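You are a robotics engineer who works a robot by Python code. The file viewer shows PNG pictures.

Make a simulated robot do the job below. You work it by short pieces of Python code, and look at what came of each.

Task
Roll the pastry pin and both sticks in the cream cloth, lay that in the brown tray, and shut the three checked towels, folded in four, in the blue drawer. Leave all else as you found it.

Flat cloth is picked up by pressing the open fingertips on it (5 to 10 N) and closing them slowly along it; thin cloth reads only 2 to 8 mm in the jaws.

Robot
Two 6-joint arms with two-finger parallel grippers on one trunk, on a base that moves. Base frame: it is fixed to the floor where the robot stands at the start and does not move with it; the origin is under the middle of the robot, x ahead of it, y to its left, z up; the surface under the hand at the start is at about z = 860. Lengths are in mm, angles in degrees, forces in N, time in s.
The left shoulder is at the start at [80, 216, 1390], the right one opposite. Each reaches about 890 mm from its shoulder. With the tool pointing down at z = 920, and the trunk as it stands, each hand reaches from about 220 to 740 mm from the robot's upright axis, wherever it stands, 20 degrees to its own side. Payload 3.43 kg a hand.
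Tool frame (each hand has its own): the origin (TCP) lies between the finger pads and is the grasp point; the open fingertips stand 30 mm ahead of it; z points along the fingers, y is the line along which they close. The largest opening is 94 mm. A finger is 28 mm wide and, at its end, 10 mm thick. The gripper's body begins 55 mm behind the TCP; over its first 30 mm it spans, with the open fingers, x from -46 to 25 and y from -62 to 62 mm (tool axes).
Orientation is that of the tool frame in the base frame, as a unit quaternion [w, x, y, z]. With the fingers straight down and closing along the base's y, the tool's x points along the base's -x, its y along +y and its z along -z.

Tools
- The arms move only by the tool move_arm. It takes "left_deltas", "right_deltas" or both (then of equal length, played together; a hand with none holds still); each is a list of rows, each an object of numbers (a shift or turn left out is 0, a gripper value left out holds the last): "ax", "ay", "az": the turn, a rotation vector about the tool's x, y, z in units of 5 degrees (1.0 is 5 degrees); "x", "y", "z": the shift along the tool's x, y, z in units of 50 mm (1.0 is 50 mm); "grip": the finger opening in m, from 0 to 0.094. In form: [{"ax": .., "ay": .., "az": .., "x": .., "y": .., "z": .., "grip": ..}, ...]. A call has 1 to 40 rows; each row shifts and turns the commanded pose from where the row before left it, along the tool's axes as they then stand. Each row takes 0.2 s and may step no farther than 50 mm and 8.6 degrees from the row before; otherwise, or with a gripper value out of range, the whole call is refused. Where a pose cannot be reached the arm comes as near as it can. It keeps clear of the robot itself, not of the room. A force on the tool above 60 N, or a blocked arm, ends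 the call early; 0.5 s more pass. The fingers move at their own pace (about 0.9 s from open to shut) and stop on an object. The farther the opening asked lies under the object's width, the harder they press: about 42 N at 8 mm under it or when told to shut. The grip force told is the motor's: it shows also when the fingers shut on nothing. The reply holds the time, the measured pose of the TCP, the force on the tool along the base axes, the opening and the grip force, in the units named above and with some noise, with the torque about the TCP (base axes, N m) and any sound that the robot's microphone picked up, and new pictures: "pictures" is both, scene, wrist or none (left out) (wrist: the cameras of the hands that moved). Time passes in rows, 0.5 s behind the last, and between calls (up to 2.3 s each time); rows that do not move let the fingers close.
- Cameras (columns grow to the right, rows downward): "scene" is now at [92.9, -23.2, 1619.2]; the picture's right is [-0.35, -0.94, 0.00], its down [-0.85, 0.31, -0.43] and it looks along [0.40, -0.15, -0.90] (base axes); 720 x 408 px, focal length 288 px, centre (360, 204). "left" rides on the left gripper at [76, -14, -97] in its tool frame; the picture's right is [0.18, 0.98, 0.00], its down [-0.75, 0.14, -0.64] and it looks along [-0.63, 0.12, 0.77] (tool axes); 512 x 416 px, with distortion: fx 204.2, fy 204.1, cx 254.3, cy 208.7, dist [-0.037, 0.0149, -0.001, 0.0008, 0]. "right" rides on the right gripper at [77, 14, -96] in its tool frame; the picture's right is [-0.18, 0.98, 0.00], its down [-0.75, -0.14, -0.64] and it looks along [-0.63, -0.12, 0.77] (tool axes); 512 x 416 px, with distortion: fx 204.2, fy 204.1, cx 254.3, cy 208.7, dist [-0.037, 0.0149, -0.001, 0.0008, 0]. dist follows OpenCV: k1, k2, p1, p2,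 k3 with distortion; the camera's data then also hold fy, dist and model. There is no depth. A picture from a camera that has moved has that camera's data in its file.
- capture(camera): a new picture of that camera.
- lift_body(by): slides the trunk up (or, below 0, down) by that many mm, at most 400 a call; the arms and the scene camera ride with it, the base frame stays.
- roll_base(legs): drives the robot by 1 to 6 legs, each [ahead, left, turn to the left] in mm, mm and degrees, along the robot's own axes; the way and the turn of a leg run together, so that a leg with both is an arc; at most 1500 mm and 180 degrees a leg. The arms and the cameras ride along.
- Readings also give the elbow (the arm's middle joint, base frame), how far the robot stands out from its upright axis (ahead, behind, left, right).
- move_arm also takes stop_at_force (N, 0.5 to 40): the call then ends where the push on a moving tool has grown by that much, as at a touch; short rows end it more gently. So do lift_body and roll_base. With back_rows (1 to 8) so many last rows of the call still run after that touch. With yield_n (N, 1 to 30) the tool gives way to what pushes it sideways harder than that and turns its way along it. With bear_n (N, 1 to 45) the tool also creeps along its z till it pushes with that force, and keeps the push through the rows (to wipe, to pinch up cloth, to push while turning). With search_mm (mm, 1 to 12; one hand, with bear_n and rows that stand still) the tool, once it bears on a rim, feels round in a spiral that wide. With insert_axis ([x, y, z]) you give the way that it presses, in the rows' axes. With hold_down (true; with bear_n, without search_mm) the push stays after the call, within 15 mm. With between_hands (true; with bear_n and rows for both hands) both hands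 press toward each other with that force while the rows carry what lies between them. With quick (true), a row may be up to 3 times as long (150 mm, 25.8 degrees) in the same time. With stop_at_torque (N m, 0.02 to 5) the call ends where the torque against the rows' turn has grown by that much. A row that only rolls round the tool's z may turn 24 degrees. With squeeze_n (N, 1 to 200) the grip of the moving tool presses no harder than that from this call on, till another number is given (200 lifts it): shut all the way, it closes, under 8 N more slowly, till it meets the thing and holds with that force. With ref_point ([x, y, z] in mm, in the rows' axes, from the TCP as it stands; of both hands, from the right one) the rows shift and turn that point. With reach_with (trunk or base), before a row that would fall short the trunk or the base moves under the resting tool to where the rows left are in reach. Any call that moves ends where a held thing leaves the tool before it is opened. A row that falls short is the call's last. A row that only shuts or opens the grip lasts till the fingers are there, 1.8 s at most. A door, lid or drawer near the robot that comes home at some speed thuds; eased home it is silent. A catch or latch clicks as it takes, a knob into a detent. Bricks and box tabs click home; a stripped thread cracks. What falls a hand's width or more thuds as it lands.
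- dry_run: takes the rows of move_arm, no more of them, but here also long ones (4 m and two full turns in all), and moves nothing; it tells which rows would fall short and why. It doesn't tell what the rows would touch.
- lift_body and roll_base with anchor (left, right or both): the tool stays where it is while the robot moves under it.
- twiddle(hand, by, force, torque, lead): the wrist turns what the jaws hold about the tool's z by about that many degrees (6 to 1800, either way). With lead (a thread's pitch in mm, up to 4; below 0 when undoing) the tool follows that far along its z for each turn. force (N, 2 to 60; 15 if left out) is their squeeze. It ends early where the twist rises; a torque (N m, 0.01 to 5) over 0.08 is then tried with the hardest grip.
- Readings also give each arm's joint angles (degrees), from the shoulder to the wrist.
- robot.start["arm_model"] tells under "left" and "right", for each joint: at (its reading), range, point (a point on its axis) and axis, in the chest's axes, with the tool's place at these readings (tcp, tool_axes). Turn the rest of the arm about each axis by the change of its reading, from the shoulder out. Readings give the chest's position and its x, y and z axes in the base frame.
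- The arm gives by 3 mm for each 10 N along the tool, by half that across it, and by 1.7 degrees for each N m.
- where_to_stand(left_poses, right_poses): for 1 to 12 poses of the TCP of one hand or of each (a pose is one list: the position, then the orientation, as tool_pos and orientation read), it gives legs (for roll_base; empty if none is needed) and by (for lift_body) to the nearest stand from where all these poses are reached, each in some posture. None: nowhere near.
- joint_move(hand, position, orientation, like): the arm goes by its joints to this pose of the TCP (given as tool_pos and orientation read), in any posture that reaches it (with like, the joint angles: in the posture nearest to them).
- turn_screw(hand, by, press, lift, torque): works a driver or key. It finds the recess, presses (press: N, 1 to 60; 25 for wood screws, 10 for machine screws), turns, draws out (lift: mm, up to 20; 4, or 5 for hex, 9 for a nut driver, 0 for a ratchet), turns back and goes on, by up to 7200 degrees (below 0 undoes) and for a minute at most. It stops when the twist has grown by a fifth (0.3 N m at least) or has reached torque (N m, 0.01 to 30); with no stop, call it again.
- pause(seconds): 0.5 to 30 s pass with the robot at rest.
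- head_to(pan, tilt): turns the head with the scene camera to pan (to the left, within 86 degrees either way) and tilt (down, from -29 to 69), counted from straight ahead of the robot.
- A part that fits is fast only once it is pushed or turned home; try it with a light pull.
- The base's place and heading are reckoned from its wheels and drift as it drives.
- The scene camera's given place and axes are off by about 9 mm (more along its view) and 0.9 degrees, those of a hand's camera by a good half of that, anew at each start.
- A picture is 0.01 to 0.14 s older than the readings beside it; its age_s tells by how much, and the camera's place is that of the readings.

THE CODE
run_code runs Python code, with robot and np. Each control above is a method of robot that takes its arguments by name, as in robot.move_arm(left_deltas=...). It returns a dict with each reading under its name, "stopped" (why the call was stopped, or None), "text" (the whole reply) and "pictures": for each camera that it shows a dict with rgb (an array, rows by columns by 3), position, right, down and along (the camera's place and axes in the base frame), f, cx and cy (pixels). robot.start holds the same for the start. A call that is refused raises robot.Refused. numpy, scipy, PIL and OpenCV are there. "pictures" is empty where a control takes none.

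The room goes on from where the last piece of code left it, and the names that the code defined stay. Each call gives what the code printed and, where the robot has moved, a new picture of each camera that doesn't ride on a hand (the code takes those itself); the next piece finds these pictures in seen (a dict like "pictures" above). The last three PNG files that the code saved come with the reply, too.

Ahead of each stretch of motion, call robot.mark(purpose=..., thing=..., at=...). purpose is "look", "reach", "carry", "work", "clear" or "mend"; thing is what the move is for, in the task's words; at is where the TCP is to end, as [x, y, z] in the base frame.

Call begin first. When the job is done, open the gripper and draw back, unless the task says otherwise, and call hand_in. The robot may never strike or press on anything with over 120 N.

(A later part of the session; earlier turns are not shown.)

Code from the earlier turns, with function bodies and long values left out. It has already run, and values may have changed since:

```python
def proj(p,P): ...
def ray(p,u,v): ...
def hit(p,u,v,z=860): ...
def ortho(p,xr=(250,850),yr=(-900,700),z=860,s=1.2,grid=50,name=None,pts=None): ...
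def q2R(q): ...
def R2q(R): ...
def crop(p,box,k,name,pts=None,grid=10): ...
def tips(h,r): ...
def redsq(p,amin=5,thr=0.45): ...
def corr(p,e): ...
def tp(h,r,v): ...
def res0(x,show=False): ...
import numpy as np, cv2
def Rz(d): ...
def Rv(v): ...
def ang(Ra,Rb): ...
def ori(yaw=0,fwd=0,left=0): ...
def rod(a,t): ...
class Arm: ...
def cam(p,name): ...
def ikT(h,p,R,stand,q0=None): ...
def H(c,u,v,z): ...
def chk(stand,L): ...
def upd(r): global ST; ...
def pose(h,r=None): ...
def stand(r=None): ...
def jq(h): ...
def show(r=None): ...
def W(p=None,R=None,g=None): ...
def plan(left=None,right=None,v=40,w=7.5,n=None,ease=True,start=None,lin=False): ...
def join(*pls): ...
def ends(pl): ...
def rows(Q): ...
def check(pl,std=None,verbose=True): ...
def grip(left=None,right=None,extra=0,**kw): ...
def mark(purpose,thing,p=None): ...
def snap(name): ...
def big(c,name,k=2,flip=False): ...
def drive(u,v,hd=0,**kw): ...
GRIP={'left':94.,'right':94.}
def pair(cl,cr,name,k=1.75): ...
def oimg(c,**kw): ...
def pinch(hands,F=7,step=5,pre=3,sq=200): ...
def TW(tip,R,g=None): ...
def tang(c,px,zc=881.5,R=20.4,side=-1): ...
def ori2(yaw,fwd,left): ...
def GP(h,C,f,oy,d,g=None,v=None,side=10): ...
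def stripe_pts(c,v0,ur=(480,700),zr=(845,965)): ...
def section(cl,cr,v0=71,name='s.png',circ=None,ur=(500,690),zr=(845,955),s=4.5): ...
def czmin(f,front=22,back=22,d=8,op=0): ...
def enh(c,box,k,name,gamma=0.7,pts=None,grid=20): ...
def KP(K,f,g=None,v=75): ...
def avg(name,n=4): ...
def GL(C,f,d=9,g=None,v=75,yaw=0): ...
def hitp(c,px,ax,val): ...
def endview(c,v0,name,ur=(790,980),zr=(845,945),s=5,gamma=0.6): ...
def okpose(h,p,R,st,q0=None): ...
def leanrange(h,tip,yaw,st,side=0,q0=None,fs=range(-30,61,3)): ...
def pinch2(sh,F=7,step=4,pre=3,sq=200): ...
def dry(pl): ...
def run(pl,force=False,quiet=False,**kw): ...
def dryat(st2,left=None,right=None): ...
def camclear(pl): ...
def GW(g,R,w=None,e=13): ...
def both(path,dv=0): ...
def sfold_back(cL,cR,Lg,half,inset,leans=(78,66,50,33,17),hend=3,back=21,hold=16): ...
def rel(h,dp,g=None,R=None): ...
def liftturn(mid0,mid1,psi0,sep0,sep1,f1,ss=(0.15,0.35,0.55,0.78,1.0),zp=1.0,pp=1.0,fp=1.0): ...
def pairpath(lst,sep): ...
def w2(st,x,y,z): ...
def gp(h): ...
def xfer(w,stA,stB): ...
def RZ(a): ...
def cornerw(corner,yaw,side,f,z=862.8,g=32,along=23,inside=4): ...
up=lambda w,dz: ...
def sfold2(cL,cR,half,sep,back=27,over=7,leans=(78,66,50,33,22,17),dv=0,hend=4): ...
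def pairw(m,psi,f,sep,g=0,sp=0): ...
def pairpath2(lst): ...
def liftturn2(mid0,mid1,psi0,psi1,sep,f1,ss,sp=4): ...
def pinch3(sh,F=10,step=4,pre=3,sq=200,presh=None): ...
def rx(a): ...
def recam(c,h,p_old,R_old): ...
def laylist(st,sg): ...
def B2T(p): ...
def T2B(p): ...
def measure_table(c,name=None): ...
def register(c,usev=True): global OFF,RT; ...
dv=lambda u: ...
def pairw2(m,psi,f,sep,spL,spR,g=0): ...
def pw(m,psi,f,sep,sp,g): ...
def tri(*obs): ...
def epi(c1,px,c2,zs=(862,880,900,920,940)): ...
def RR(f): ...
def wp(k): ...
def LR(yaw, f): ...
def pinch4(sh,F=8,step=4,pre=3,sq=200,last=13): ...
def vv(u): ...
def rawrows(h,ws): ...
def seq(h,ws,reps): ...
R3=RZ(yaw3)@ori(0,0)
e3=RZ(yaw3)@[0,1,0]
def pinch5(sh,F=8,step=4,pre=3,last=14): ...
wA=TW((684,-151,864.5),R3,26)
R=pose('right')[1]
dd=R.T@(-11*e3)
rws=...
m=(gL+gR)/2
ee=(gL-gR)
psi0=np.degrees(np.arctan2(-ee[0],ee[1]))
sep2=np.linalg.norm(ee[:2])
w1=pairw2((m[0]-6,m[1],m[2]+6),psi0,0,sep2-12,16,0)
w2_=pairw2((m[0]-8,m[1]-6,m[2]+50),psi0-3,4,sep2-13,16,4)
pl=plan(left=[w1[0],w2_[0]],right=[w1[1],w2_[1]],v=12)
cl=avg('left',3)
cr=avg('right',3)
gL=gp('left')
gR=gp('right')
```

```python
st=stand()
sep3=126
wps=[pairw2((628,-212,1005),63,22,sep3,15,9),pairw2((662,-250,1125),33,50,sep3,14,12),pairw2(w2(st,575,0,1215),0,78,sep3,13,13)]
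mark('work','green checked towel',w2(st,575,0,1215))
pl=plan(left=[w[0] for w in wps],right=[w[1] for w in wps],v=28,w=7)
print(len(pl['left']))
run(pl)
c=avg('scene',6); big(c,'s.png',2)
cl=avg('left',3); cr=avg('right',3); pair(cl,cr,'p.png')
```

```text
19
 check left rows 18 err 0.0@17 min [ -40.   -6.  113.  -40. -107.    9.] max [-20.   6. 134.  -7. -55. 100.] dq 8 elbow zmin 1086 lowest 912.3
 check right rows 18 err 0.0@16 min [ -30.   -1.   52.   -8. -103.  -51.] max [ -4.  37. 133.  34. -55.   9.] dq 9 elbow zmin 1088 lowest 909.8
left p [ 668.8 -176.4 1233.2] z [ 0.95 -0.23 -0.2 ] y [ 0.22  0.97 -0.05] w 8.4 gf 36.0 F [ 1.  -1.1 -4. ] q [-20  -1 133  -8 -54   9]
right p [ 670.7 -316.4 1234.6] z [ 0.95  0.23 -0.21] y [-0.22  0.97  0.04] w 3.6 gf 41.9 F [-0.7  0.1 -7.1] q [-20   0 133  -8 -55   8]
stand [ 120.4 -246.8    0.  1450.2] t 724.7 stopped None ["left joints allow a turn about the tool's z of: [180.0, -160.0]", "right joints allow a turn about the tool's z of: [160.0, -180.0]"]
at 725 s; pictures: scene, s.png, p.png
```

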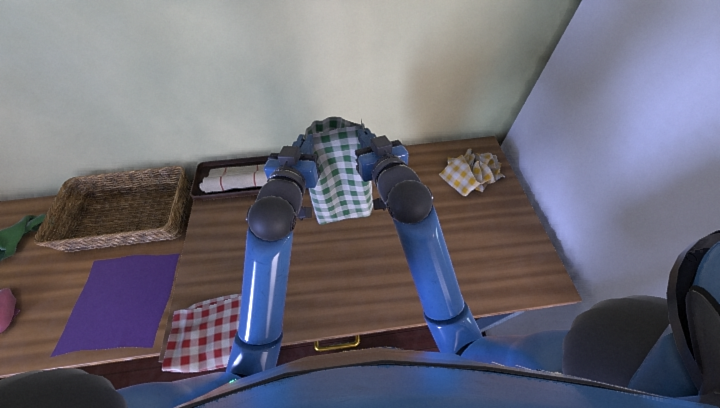

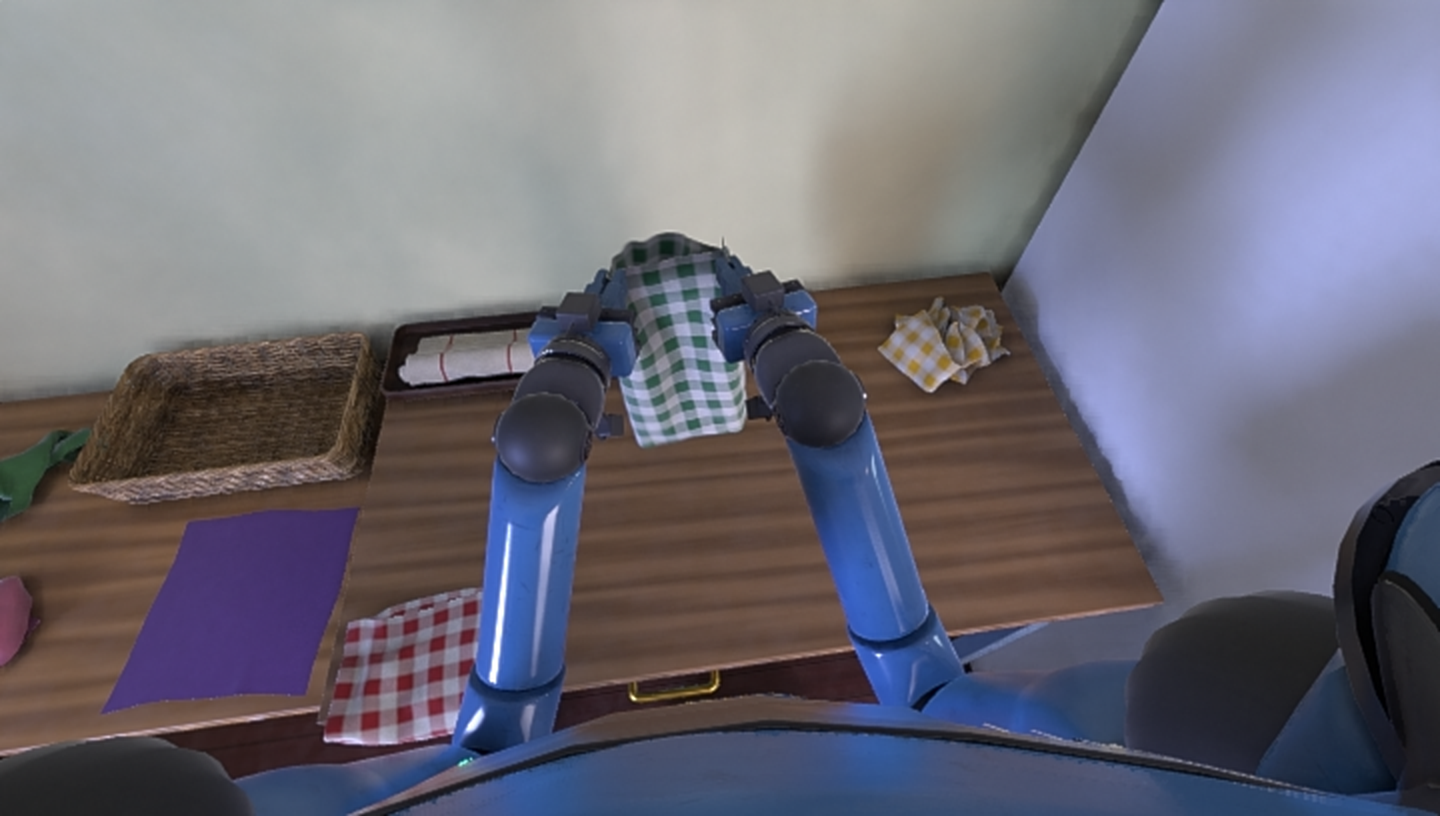

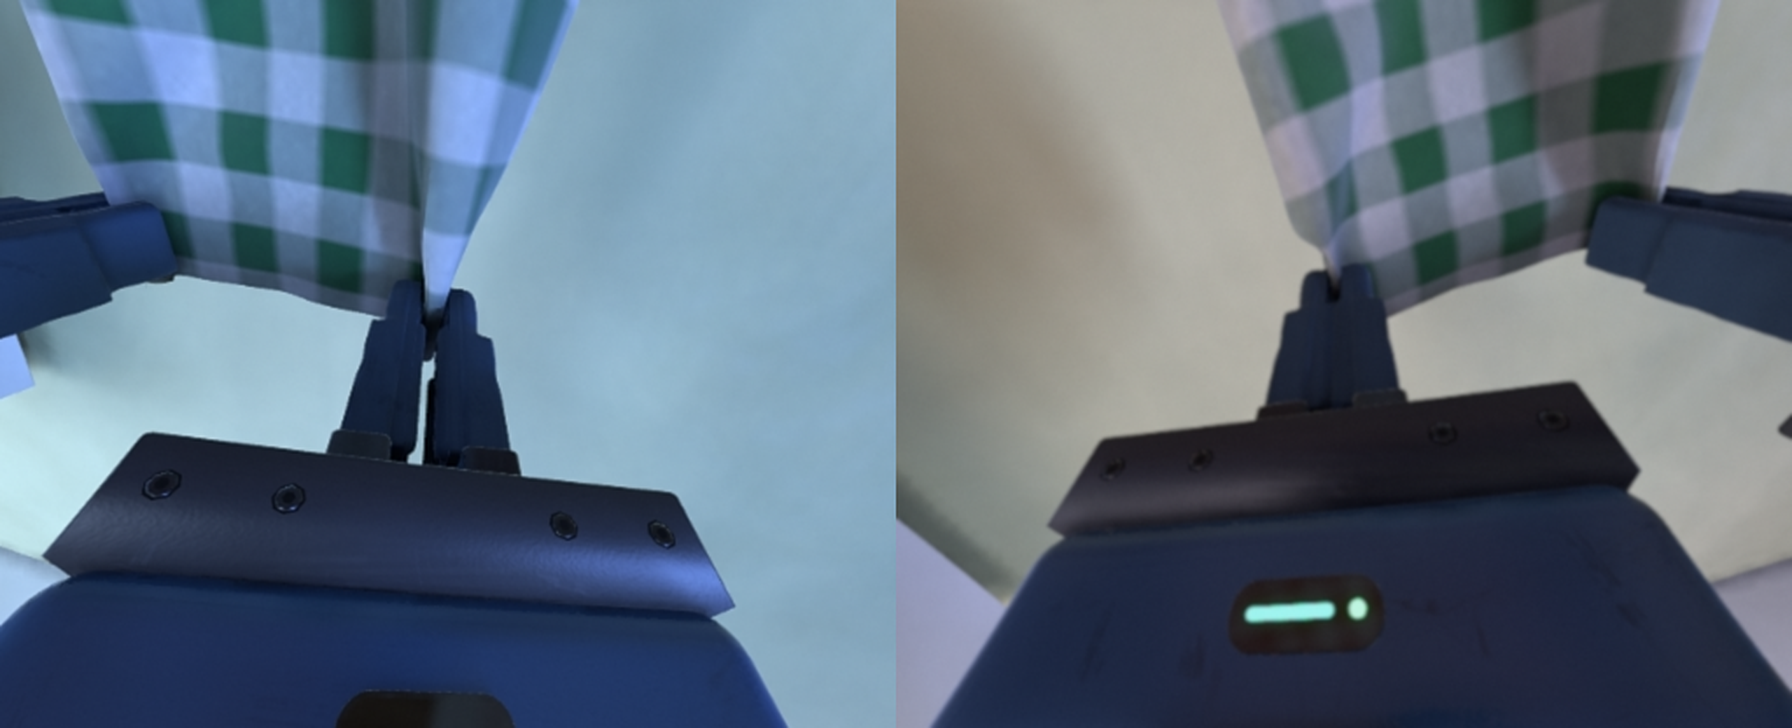

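```python
c=avg('scene',8); _=enh(c,(285,105,395,235),8,'e.png',gamma=0.7)
```

```text
at 726 s; pictures: e.png
```

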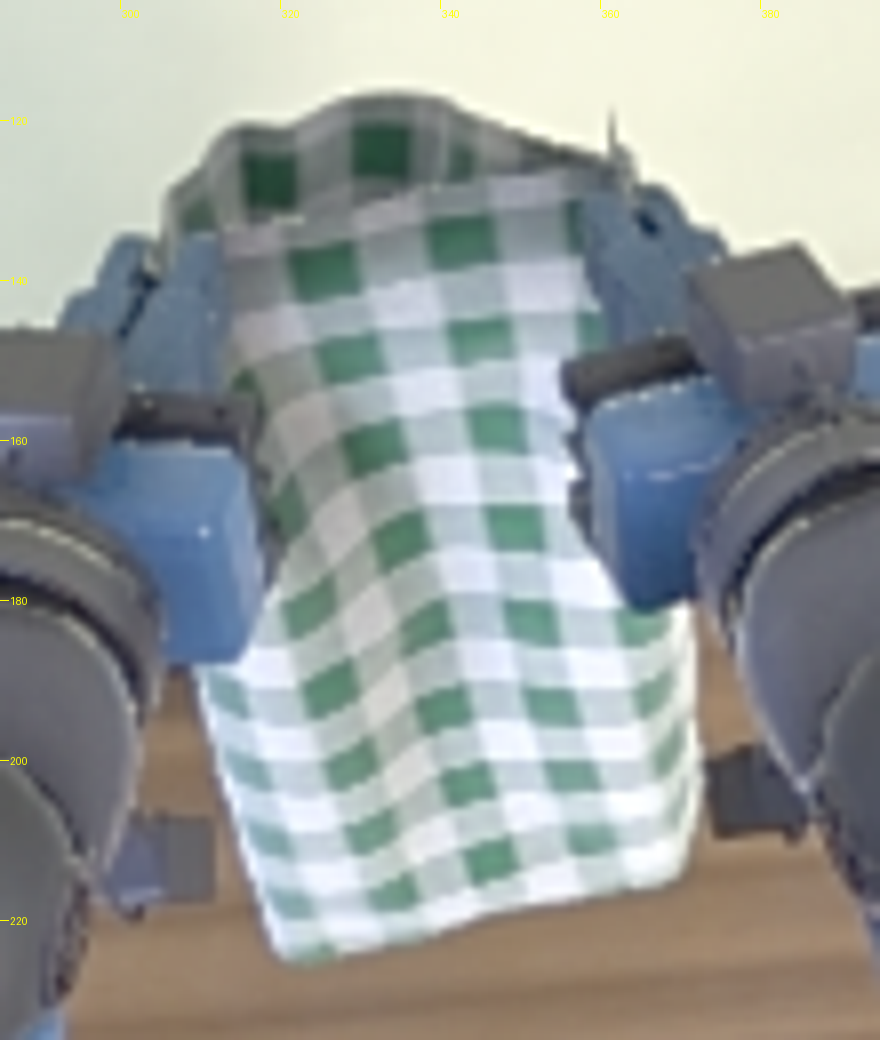

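```python
mark('carry','green checked towel',(490,-140,1215))
drive(-85,-142,0)
c=avg('scene',6); register(c); big(c,'s.png',2)
st=stand(); show()
```

```text
left p [ 464.1  -73.4 1234.3] z [ 0.95 -0.23 -0.2 ] y [ 0.23  0.97 -0.05] w 8.4 gf 36.2 F [ 1.4  0.3 -3.7] q [-20  -1 134  -8 -55   9]
right p [ 464.5 -213.1 1235.1] z [ 0.95  0.22 -0.2 ] y [-0.21  0.98  0.05] w 3.6 gf 42.2 F [-1.  -1.1 -6.9] q [-20   0 133  -8 -55   9]
stand [ -85.1 -140.    -0.4 1450.3] t 728.2 stopped None []
edge n 154 v range -846.5 -6.5 u at v=-183: 340.6 slope deg -0.62 handle (np.float64(-120.0), np.float64(-252.44999999999982)) 327.0
stand now [ -80.2 -132.2   -1.  1450.3]
left p [ 469.7  -71.5 1234.3] z [ 0.95 -0.24 -0.2 ] y [ 0.24  0.97 -0.05] w 8.4 gf 36.2 F [ 1.4  0.3 -3.7] q [-20  -1 134  -8 -55   9]
right p [ 468.6 -211.2 1235.1] z [ 0.96  0.21 -0.2 ] y [-0.2   0.98  0.05] w 3.6 gf 42.2 F [-1.  -1.1 -6.9] q [-20   0 133  -8 -55   9]
stand [ -80.2 -132.2   -1.  1450.3] t 728.2 stopped None []
at 728 s; pictures: scene, s.png
```

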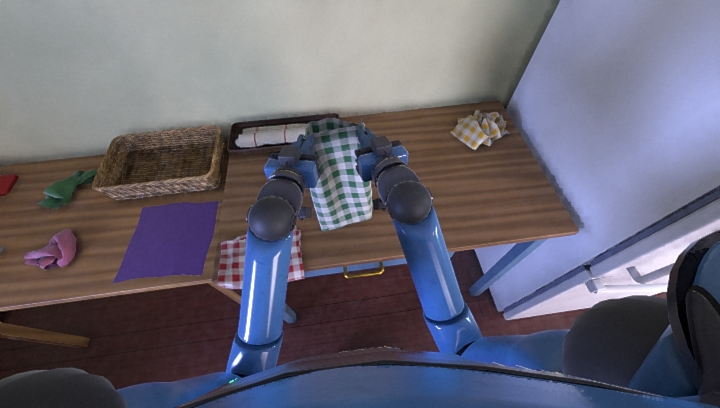

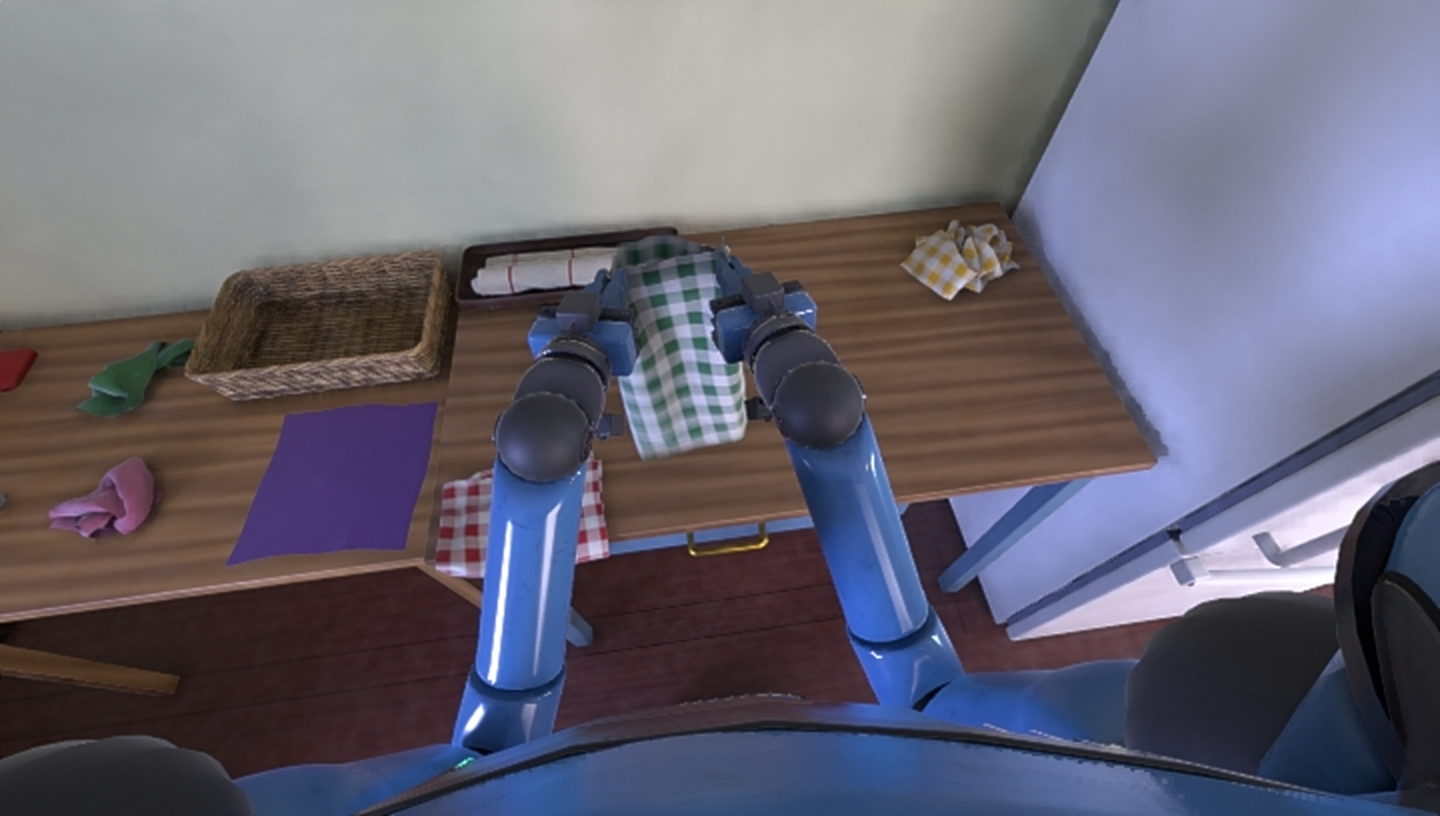

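```python
print(hit(c,304,279,z=862),hit(c,300,231,z=862))
vm=-145
lst=[((520,vm,1192),0,78,126,12),((508,vm,1165),0,76,126,12),((460,vm,1133),0,72,126,11),((402,vm,1085),0,65,126,11),((342,vm,1030),0,58,126,11)]
Lw,Rw=pairpath2(lst)
mark('work','green checked towel',(342,vm,1030))
pl=plan(left=Lw,right=Rw,v=20); print(camclear(pl))
run(pl)
c=avg('scene',6); big(c,'s.png',2)
_=ortho(c,(250,600),(-350,100),z=863,name='o.png',s=3,grid=50)
cl=avg('left',3); cr=avg('right',3); pair(cl,cr,'p.png')
```

```text
[304.25723161  -3.89353009 862.        ] [464.08833753   5.56728338 862.        ]
231.26571791673072
 check left rows 15 err 0.2@1 min [-37. -26. 126. -27. -55.   9.] max [-20.   1. 133.  -8. -48.  38.] dq 3 elbow zmin 1086 lowest 1022.3
 check right rows 15 err 0.1@15 min [-32. -27. 126. -20. -55.   7.] max [-18.   1. 134.  -6. -48.  30.] dq 3 elbow zmin 1086 lowest 1022.3
left p [ 326.5  -76.1 1056.8] z [ 0.83 -0.19 -0.52] y [ 0.16  0.98 -0.1 ] w 8.6 gf 36.9 F [ 2.6 -0.5 -2.4] q [-37 -26 132 -27 -54  38]
right p [ 325.4 -213.5 1056.8] z [ 0.83  0.19 -0.52] y [-0.16  0.98  0.1 ] w 3.6 gf 41.8 F [ 0.4 -1.3 -4.5] q [-33 -27 133 -20 -51  30]
stand [ -78.4 -133.    -1.  1450.2] t 732.7 stopped None ["left joints allow a turn about the tool's z of: [210.0, -130.0]", "right joints allow a turn about the tool's z of: [140.0, -200.0]"]
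at 733 s; pictures: scene, s.png, o.png, p.png
```

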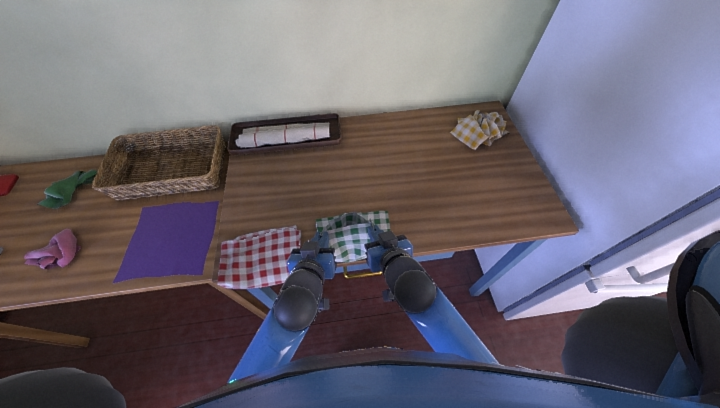

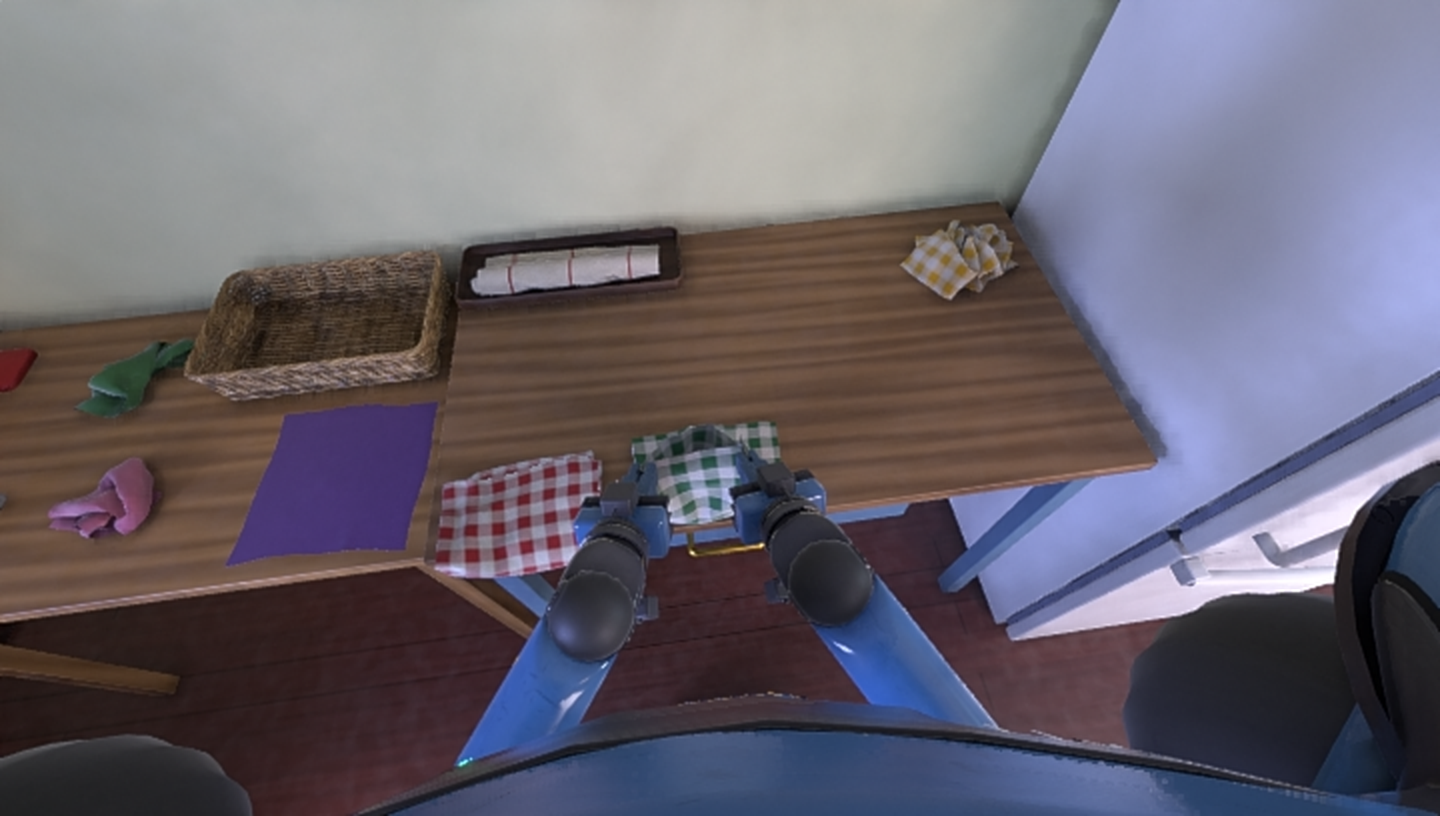

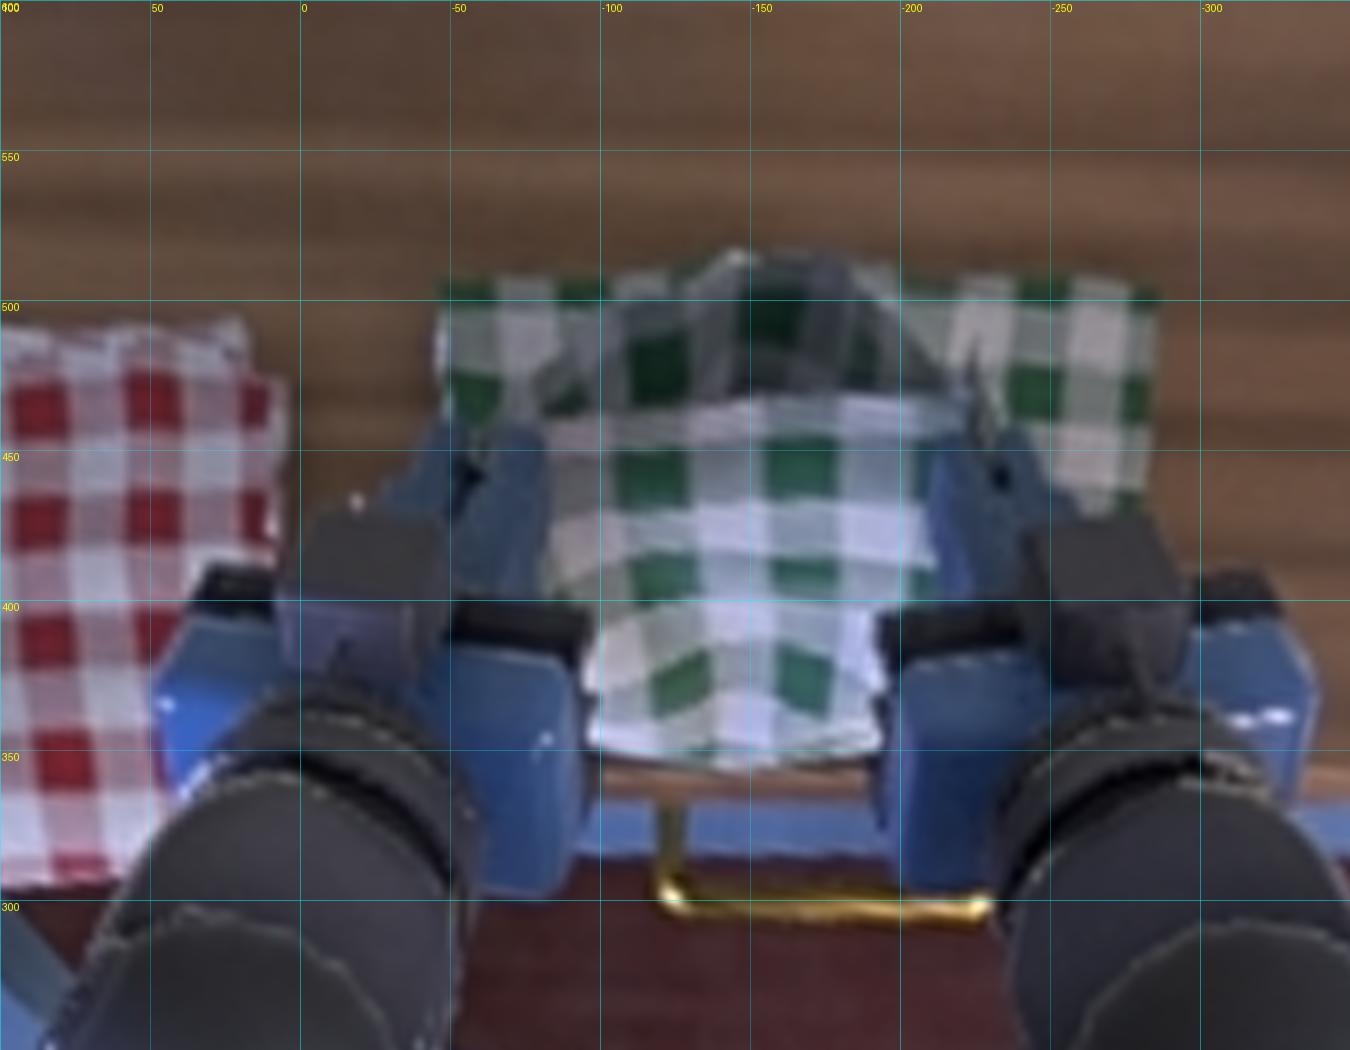

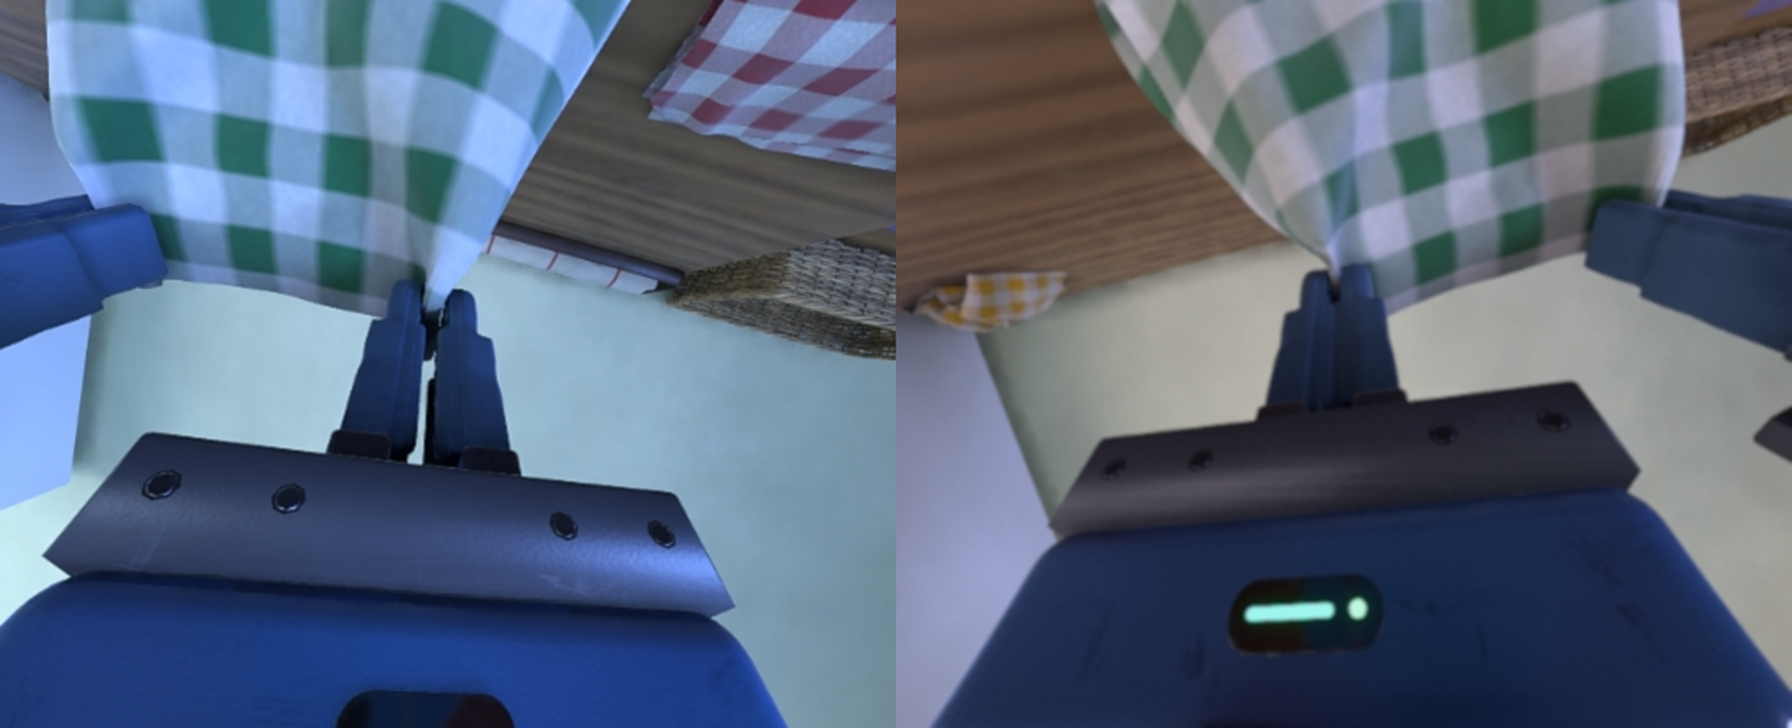

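```python
Lw,Rw=pairpath2([((292,-145,1030),0,52,126,11)])
pl=plan(left=Lw,right=Rw,v=14)
run(pl,quiet=True)
c=avg('scene',8)
_=ortho(c,(250,600),(-350,100),z=863,name='o.png',s=3,grid=50); show()
```

```text
left p [ 275.9  -76.6 1058.3] z [ 0.77 -0.19 -0.61] y [ 0.15  0.98 -0.12] w 8.6 gf 36.1 F [ 1.7  1.7 -0.3] q [-45 -30 138 -28 -63  43]
right p [ 277.2 -213.7 1057.5] z [ 0.78  0.19 -0.6 ] y [-0.15  0.98  0.12] w 3.6 gf 41.9 F [ 0.8  0.5 -5.1] q [-40 -32 139 -23 -59  36]
stand [ -78.4 -133.2   -1.  1450.2] t 734.7 stopped None ["left joints allow a turn about the tool's z of: [210.0, -130.0]", "right joints allow a turn about the tool's z of: [130.0, -210.0]"]
at 735 s; pictures: scene, o.png
```

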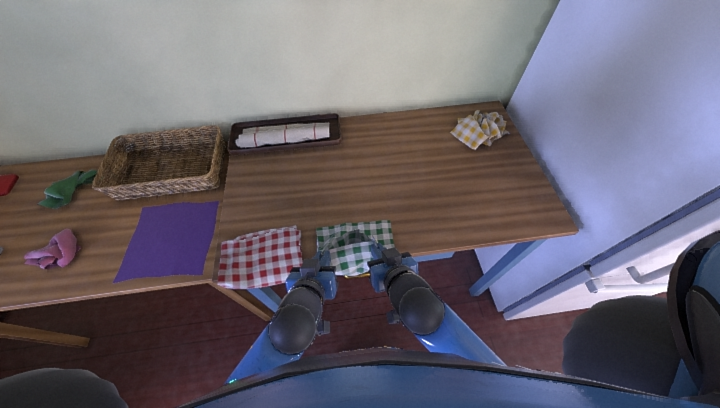

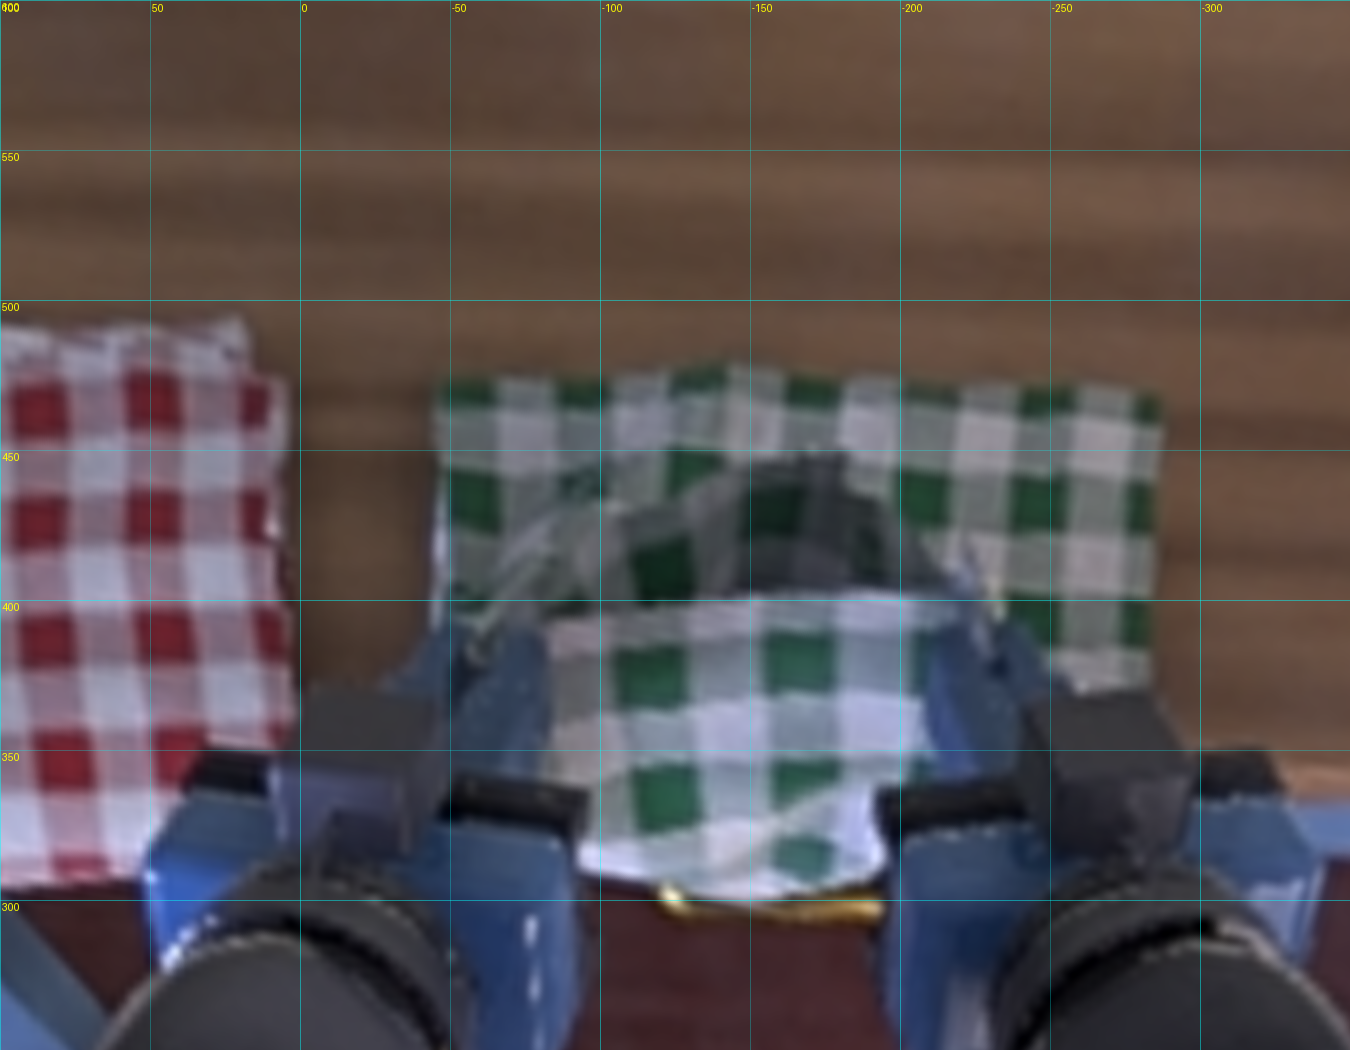

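```python
lst,e2,d2=sfold2((475,-44),(470,-288),167,126,back=22,over=3,leans=(52,48,42,32,22,15),hend=7,dv=1)
lst=[l+(10,) for l in lst]
for l in lst: print(np.round(l[0]),round(l[1],1),l[2])
Lw,Rw=pairpath2(lst)
mark('work','green checked towel',lst[-1][0])
pl=plan(left=Lw,right=Rw,v=18); print(camclear(pl))
run(pl)
c=avg('scene',6)
_=ortho(c,(250,600),(-350,100),z=866,name='o.png',s=3,grid=50)
cl=avg('left',2); cr=avg('right',2); pair(cl,cr,'p.png')
```

```text
[ 306. -162. 1020.] -1.2 52
[ 342. -162.  982.] -1.2 48
[ 378. -163.  944.] -1.2 42
[ 414. -164.  907.] -1.2 32
[ 454. -165.  884.] -1.2 22
[ 451. -165.  868.] -1.2 15
114.85154559714567
 check left rows 16 err 0.1@1 min [-46. -30.  85. -29. -78.  17.] max [-18.  11. 138.   5. -60.  43.] dq 5 elbow zmin 1086 lowest 866.3
 check right rows 16 err 0.1@1 min [-40. -32.  87. -23. -79.  11.] max [-13.   9. 139.   7. -56.  36.] dq 5 elbow zmin 1086 lowest 866.3
left p [457.9 -96.7 900.1] z [ 0.25 -0.18 -0.95] y [ 0.07  0.98 -0.17] w 8.6 gf 36.9 F [ 0.3 -0.9  0.5] q [-18  11  84   5 -78  16]
right p [ 453.2 -233.3  900.2] z [ 0.25  0.17 -0.95] y [-0.02  0.99  0.17] w 3.6 gf 41.8 F [ 0.6  1.1 -0.8] q [-12   9  88   7 -80  12]
stand [ -78.2 -132.9   -1.  1450.2] t 738.5 stopped None ["left joints allow a turn about the tool's z of: [190.0, -150.0]", "right joints allow a turn about the tool's z of: [160.0, -180.0]"]
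at 738 s; pictures: scene, o.png, p.png
```

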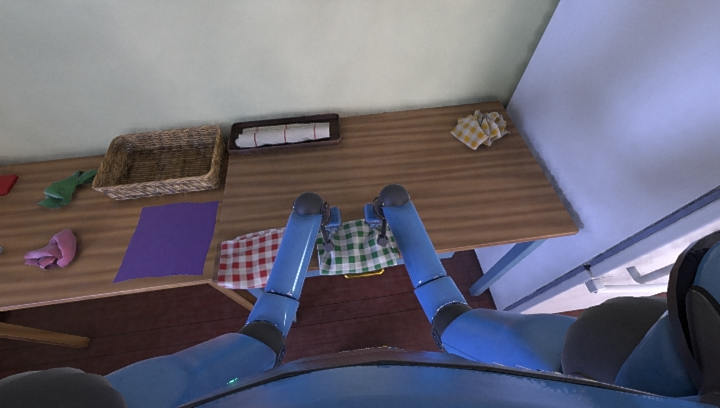

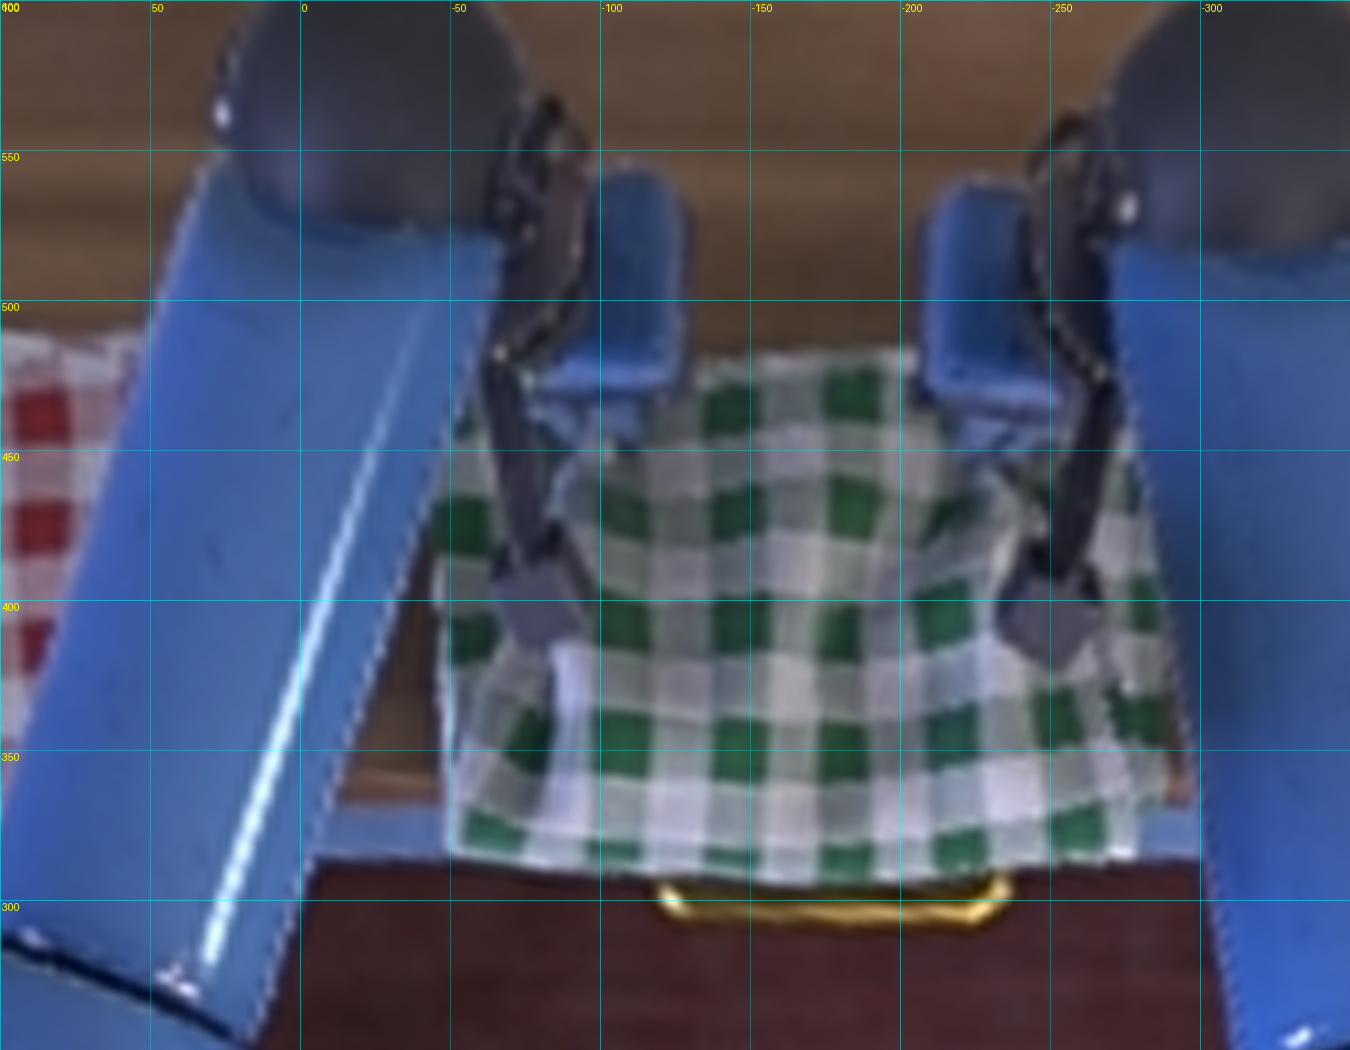

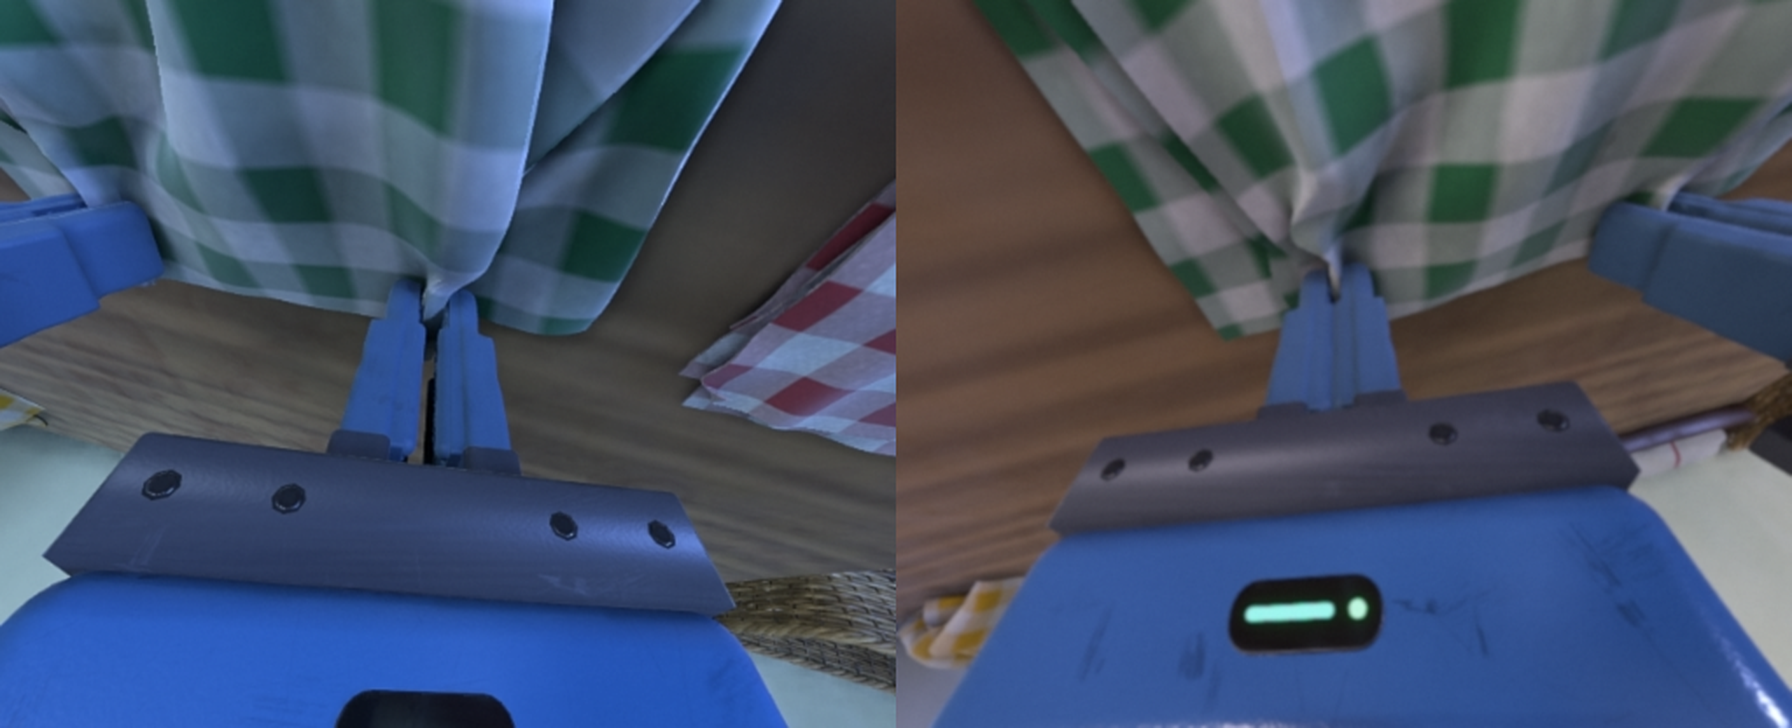

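```python
mark('clear','green checked towel',(450,-330,950))
e3=np.array([e2[0],e2[1],0]); p,R=pose('right')[:2]; tip=p+30*R[:,2]
Rv=RZ(-1.2)@ori(0,12)@rx(-4)
Rw=[TW(tip+[0,0,-3.5],R,0),TW(tip-23*e3+[0,0,-4],Rv,48),TW(tip-24*e3+[0,0,-3],Rv,48),TW(tip-34*e3+[0,0,40],Rv,48),TW(tip-120*e3+[10,0,75],Rv,40)]
run({'right':seq('right',Rw,[1,5,1,2,3])})
c=avg('scene',6)
_=ortho(c,(250,600),(-350,100),z=866,name='o.png',s=3,grid=50)
cl=avg('left',2); cr=avg('right',2); pair(cl,cr,'p.png')
```

```text
check right rows 12 err 0.1@2 min [-12.   9.  86.   1. -98.  -0.] max [  1.  12.  98.   7. -79.  12.] dq 4 elbow zmin 1098 lowest 862.2
left p [457.4 -97.  900.2] z [ 0.25 -0.18 -0.95] y [ 0.07  0.98 -0.17] w 8.6 gf 36.4 F [ 0.1 -1.4  0.1] q [-18  11  85   5 -78  16]
right p [ 461.5 -350.6  975.4] z [ 0.21  0.07 -0.98] y [0.01 1.   0.07] w 40.1 gf 0.0 F [ 0.1  1.9 -1.8] q [  1  12  98   4 -98   0]
stand [ -78.3 -133.4   -1.  1450.2] t 741.2 stopped None ["right joints allow a turn about the tool's z of: [170.0, -170.0]"]
at 741 s; pictures: scene, o.png, p.png
```

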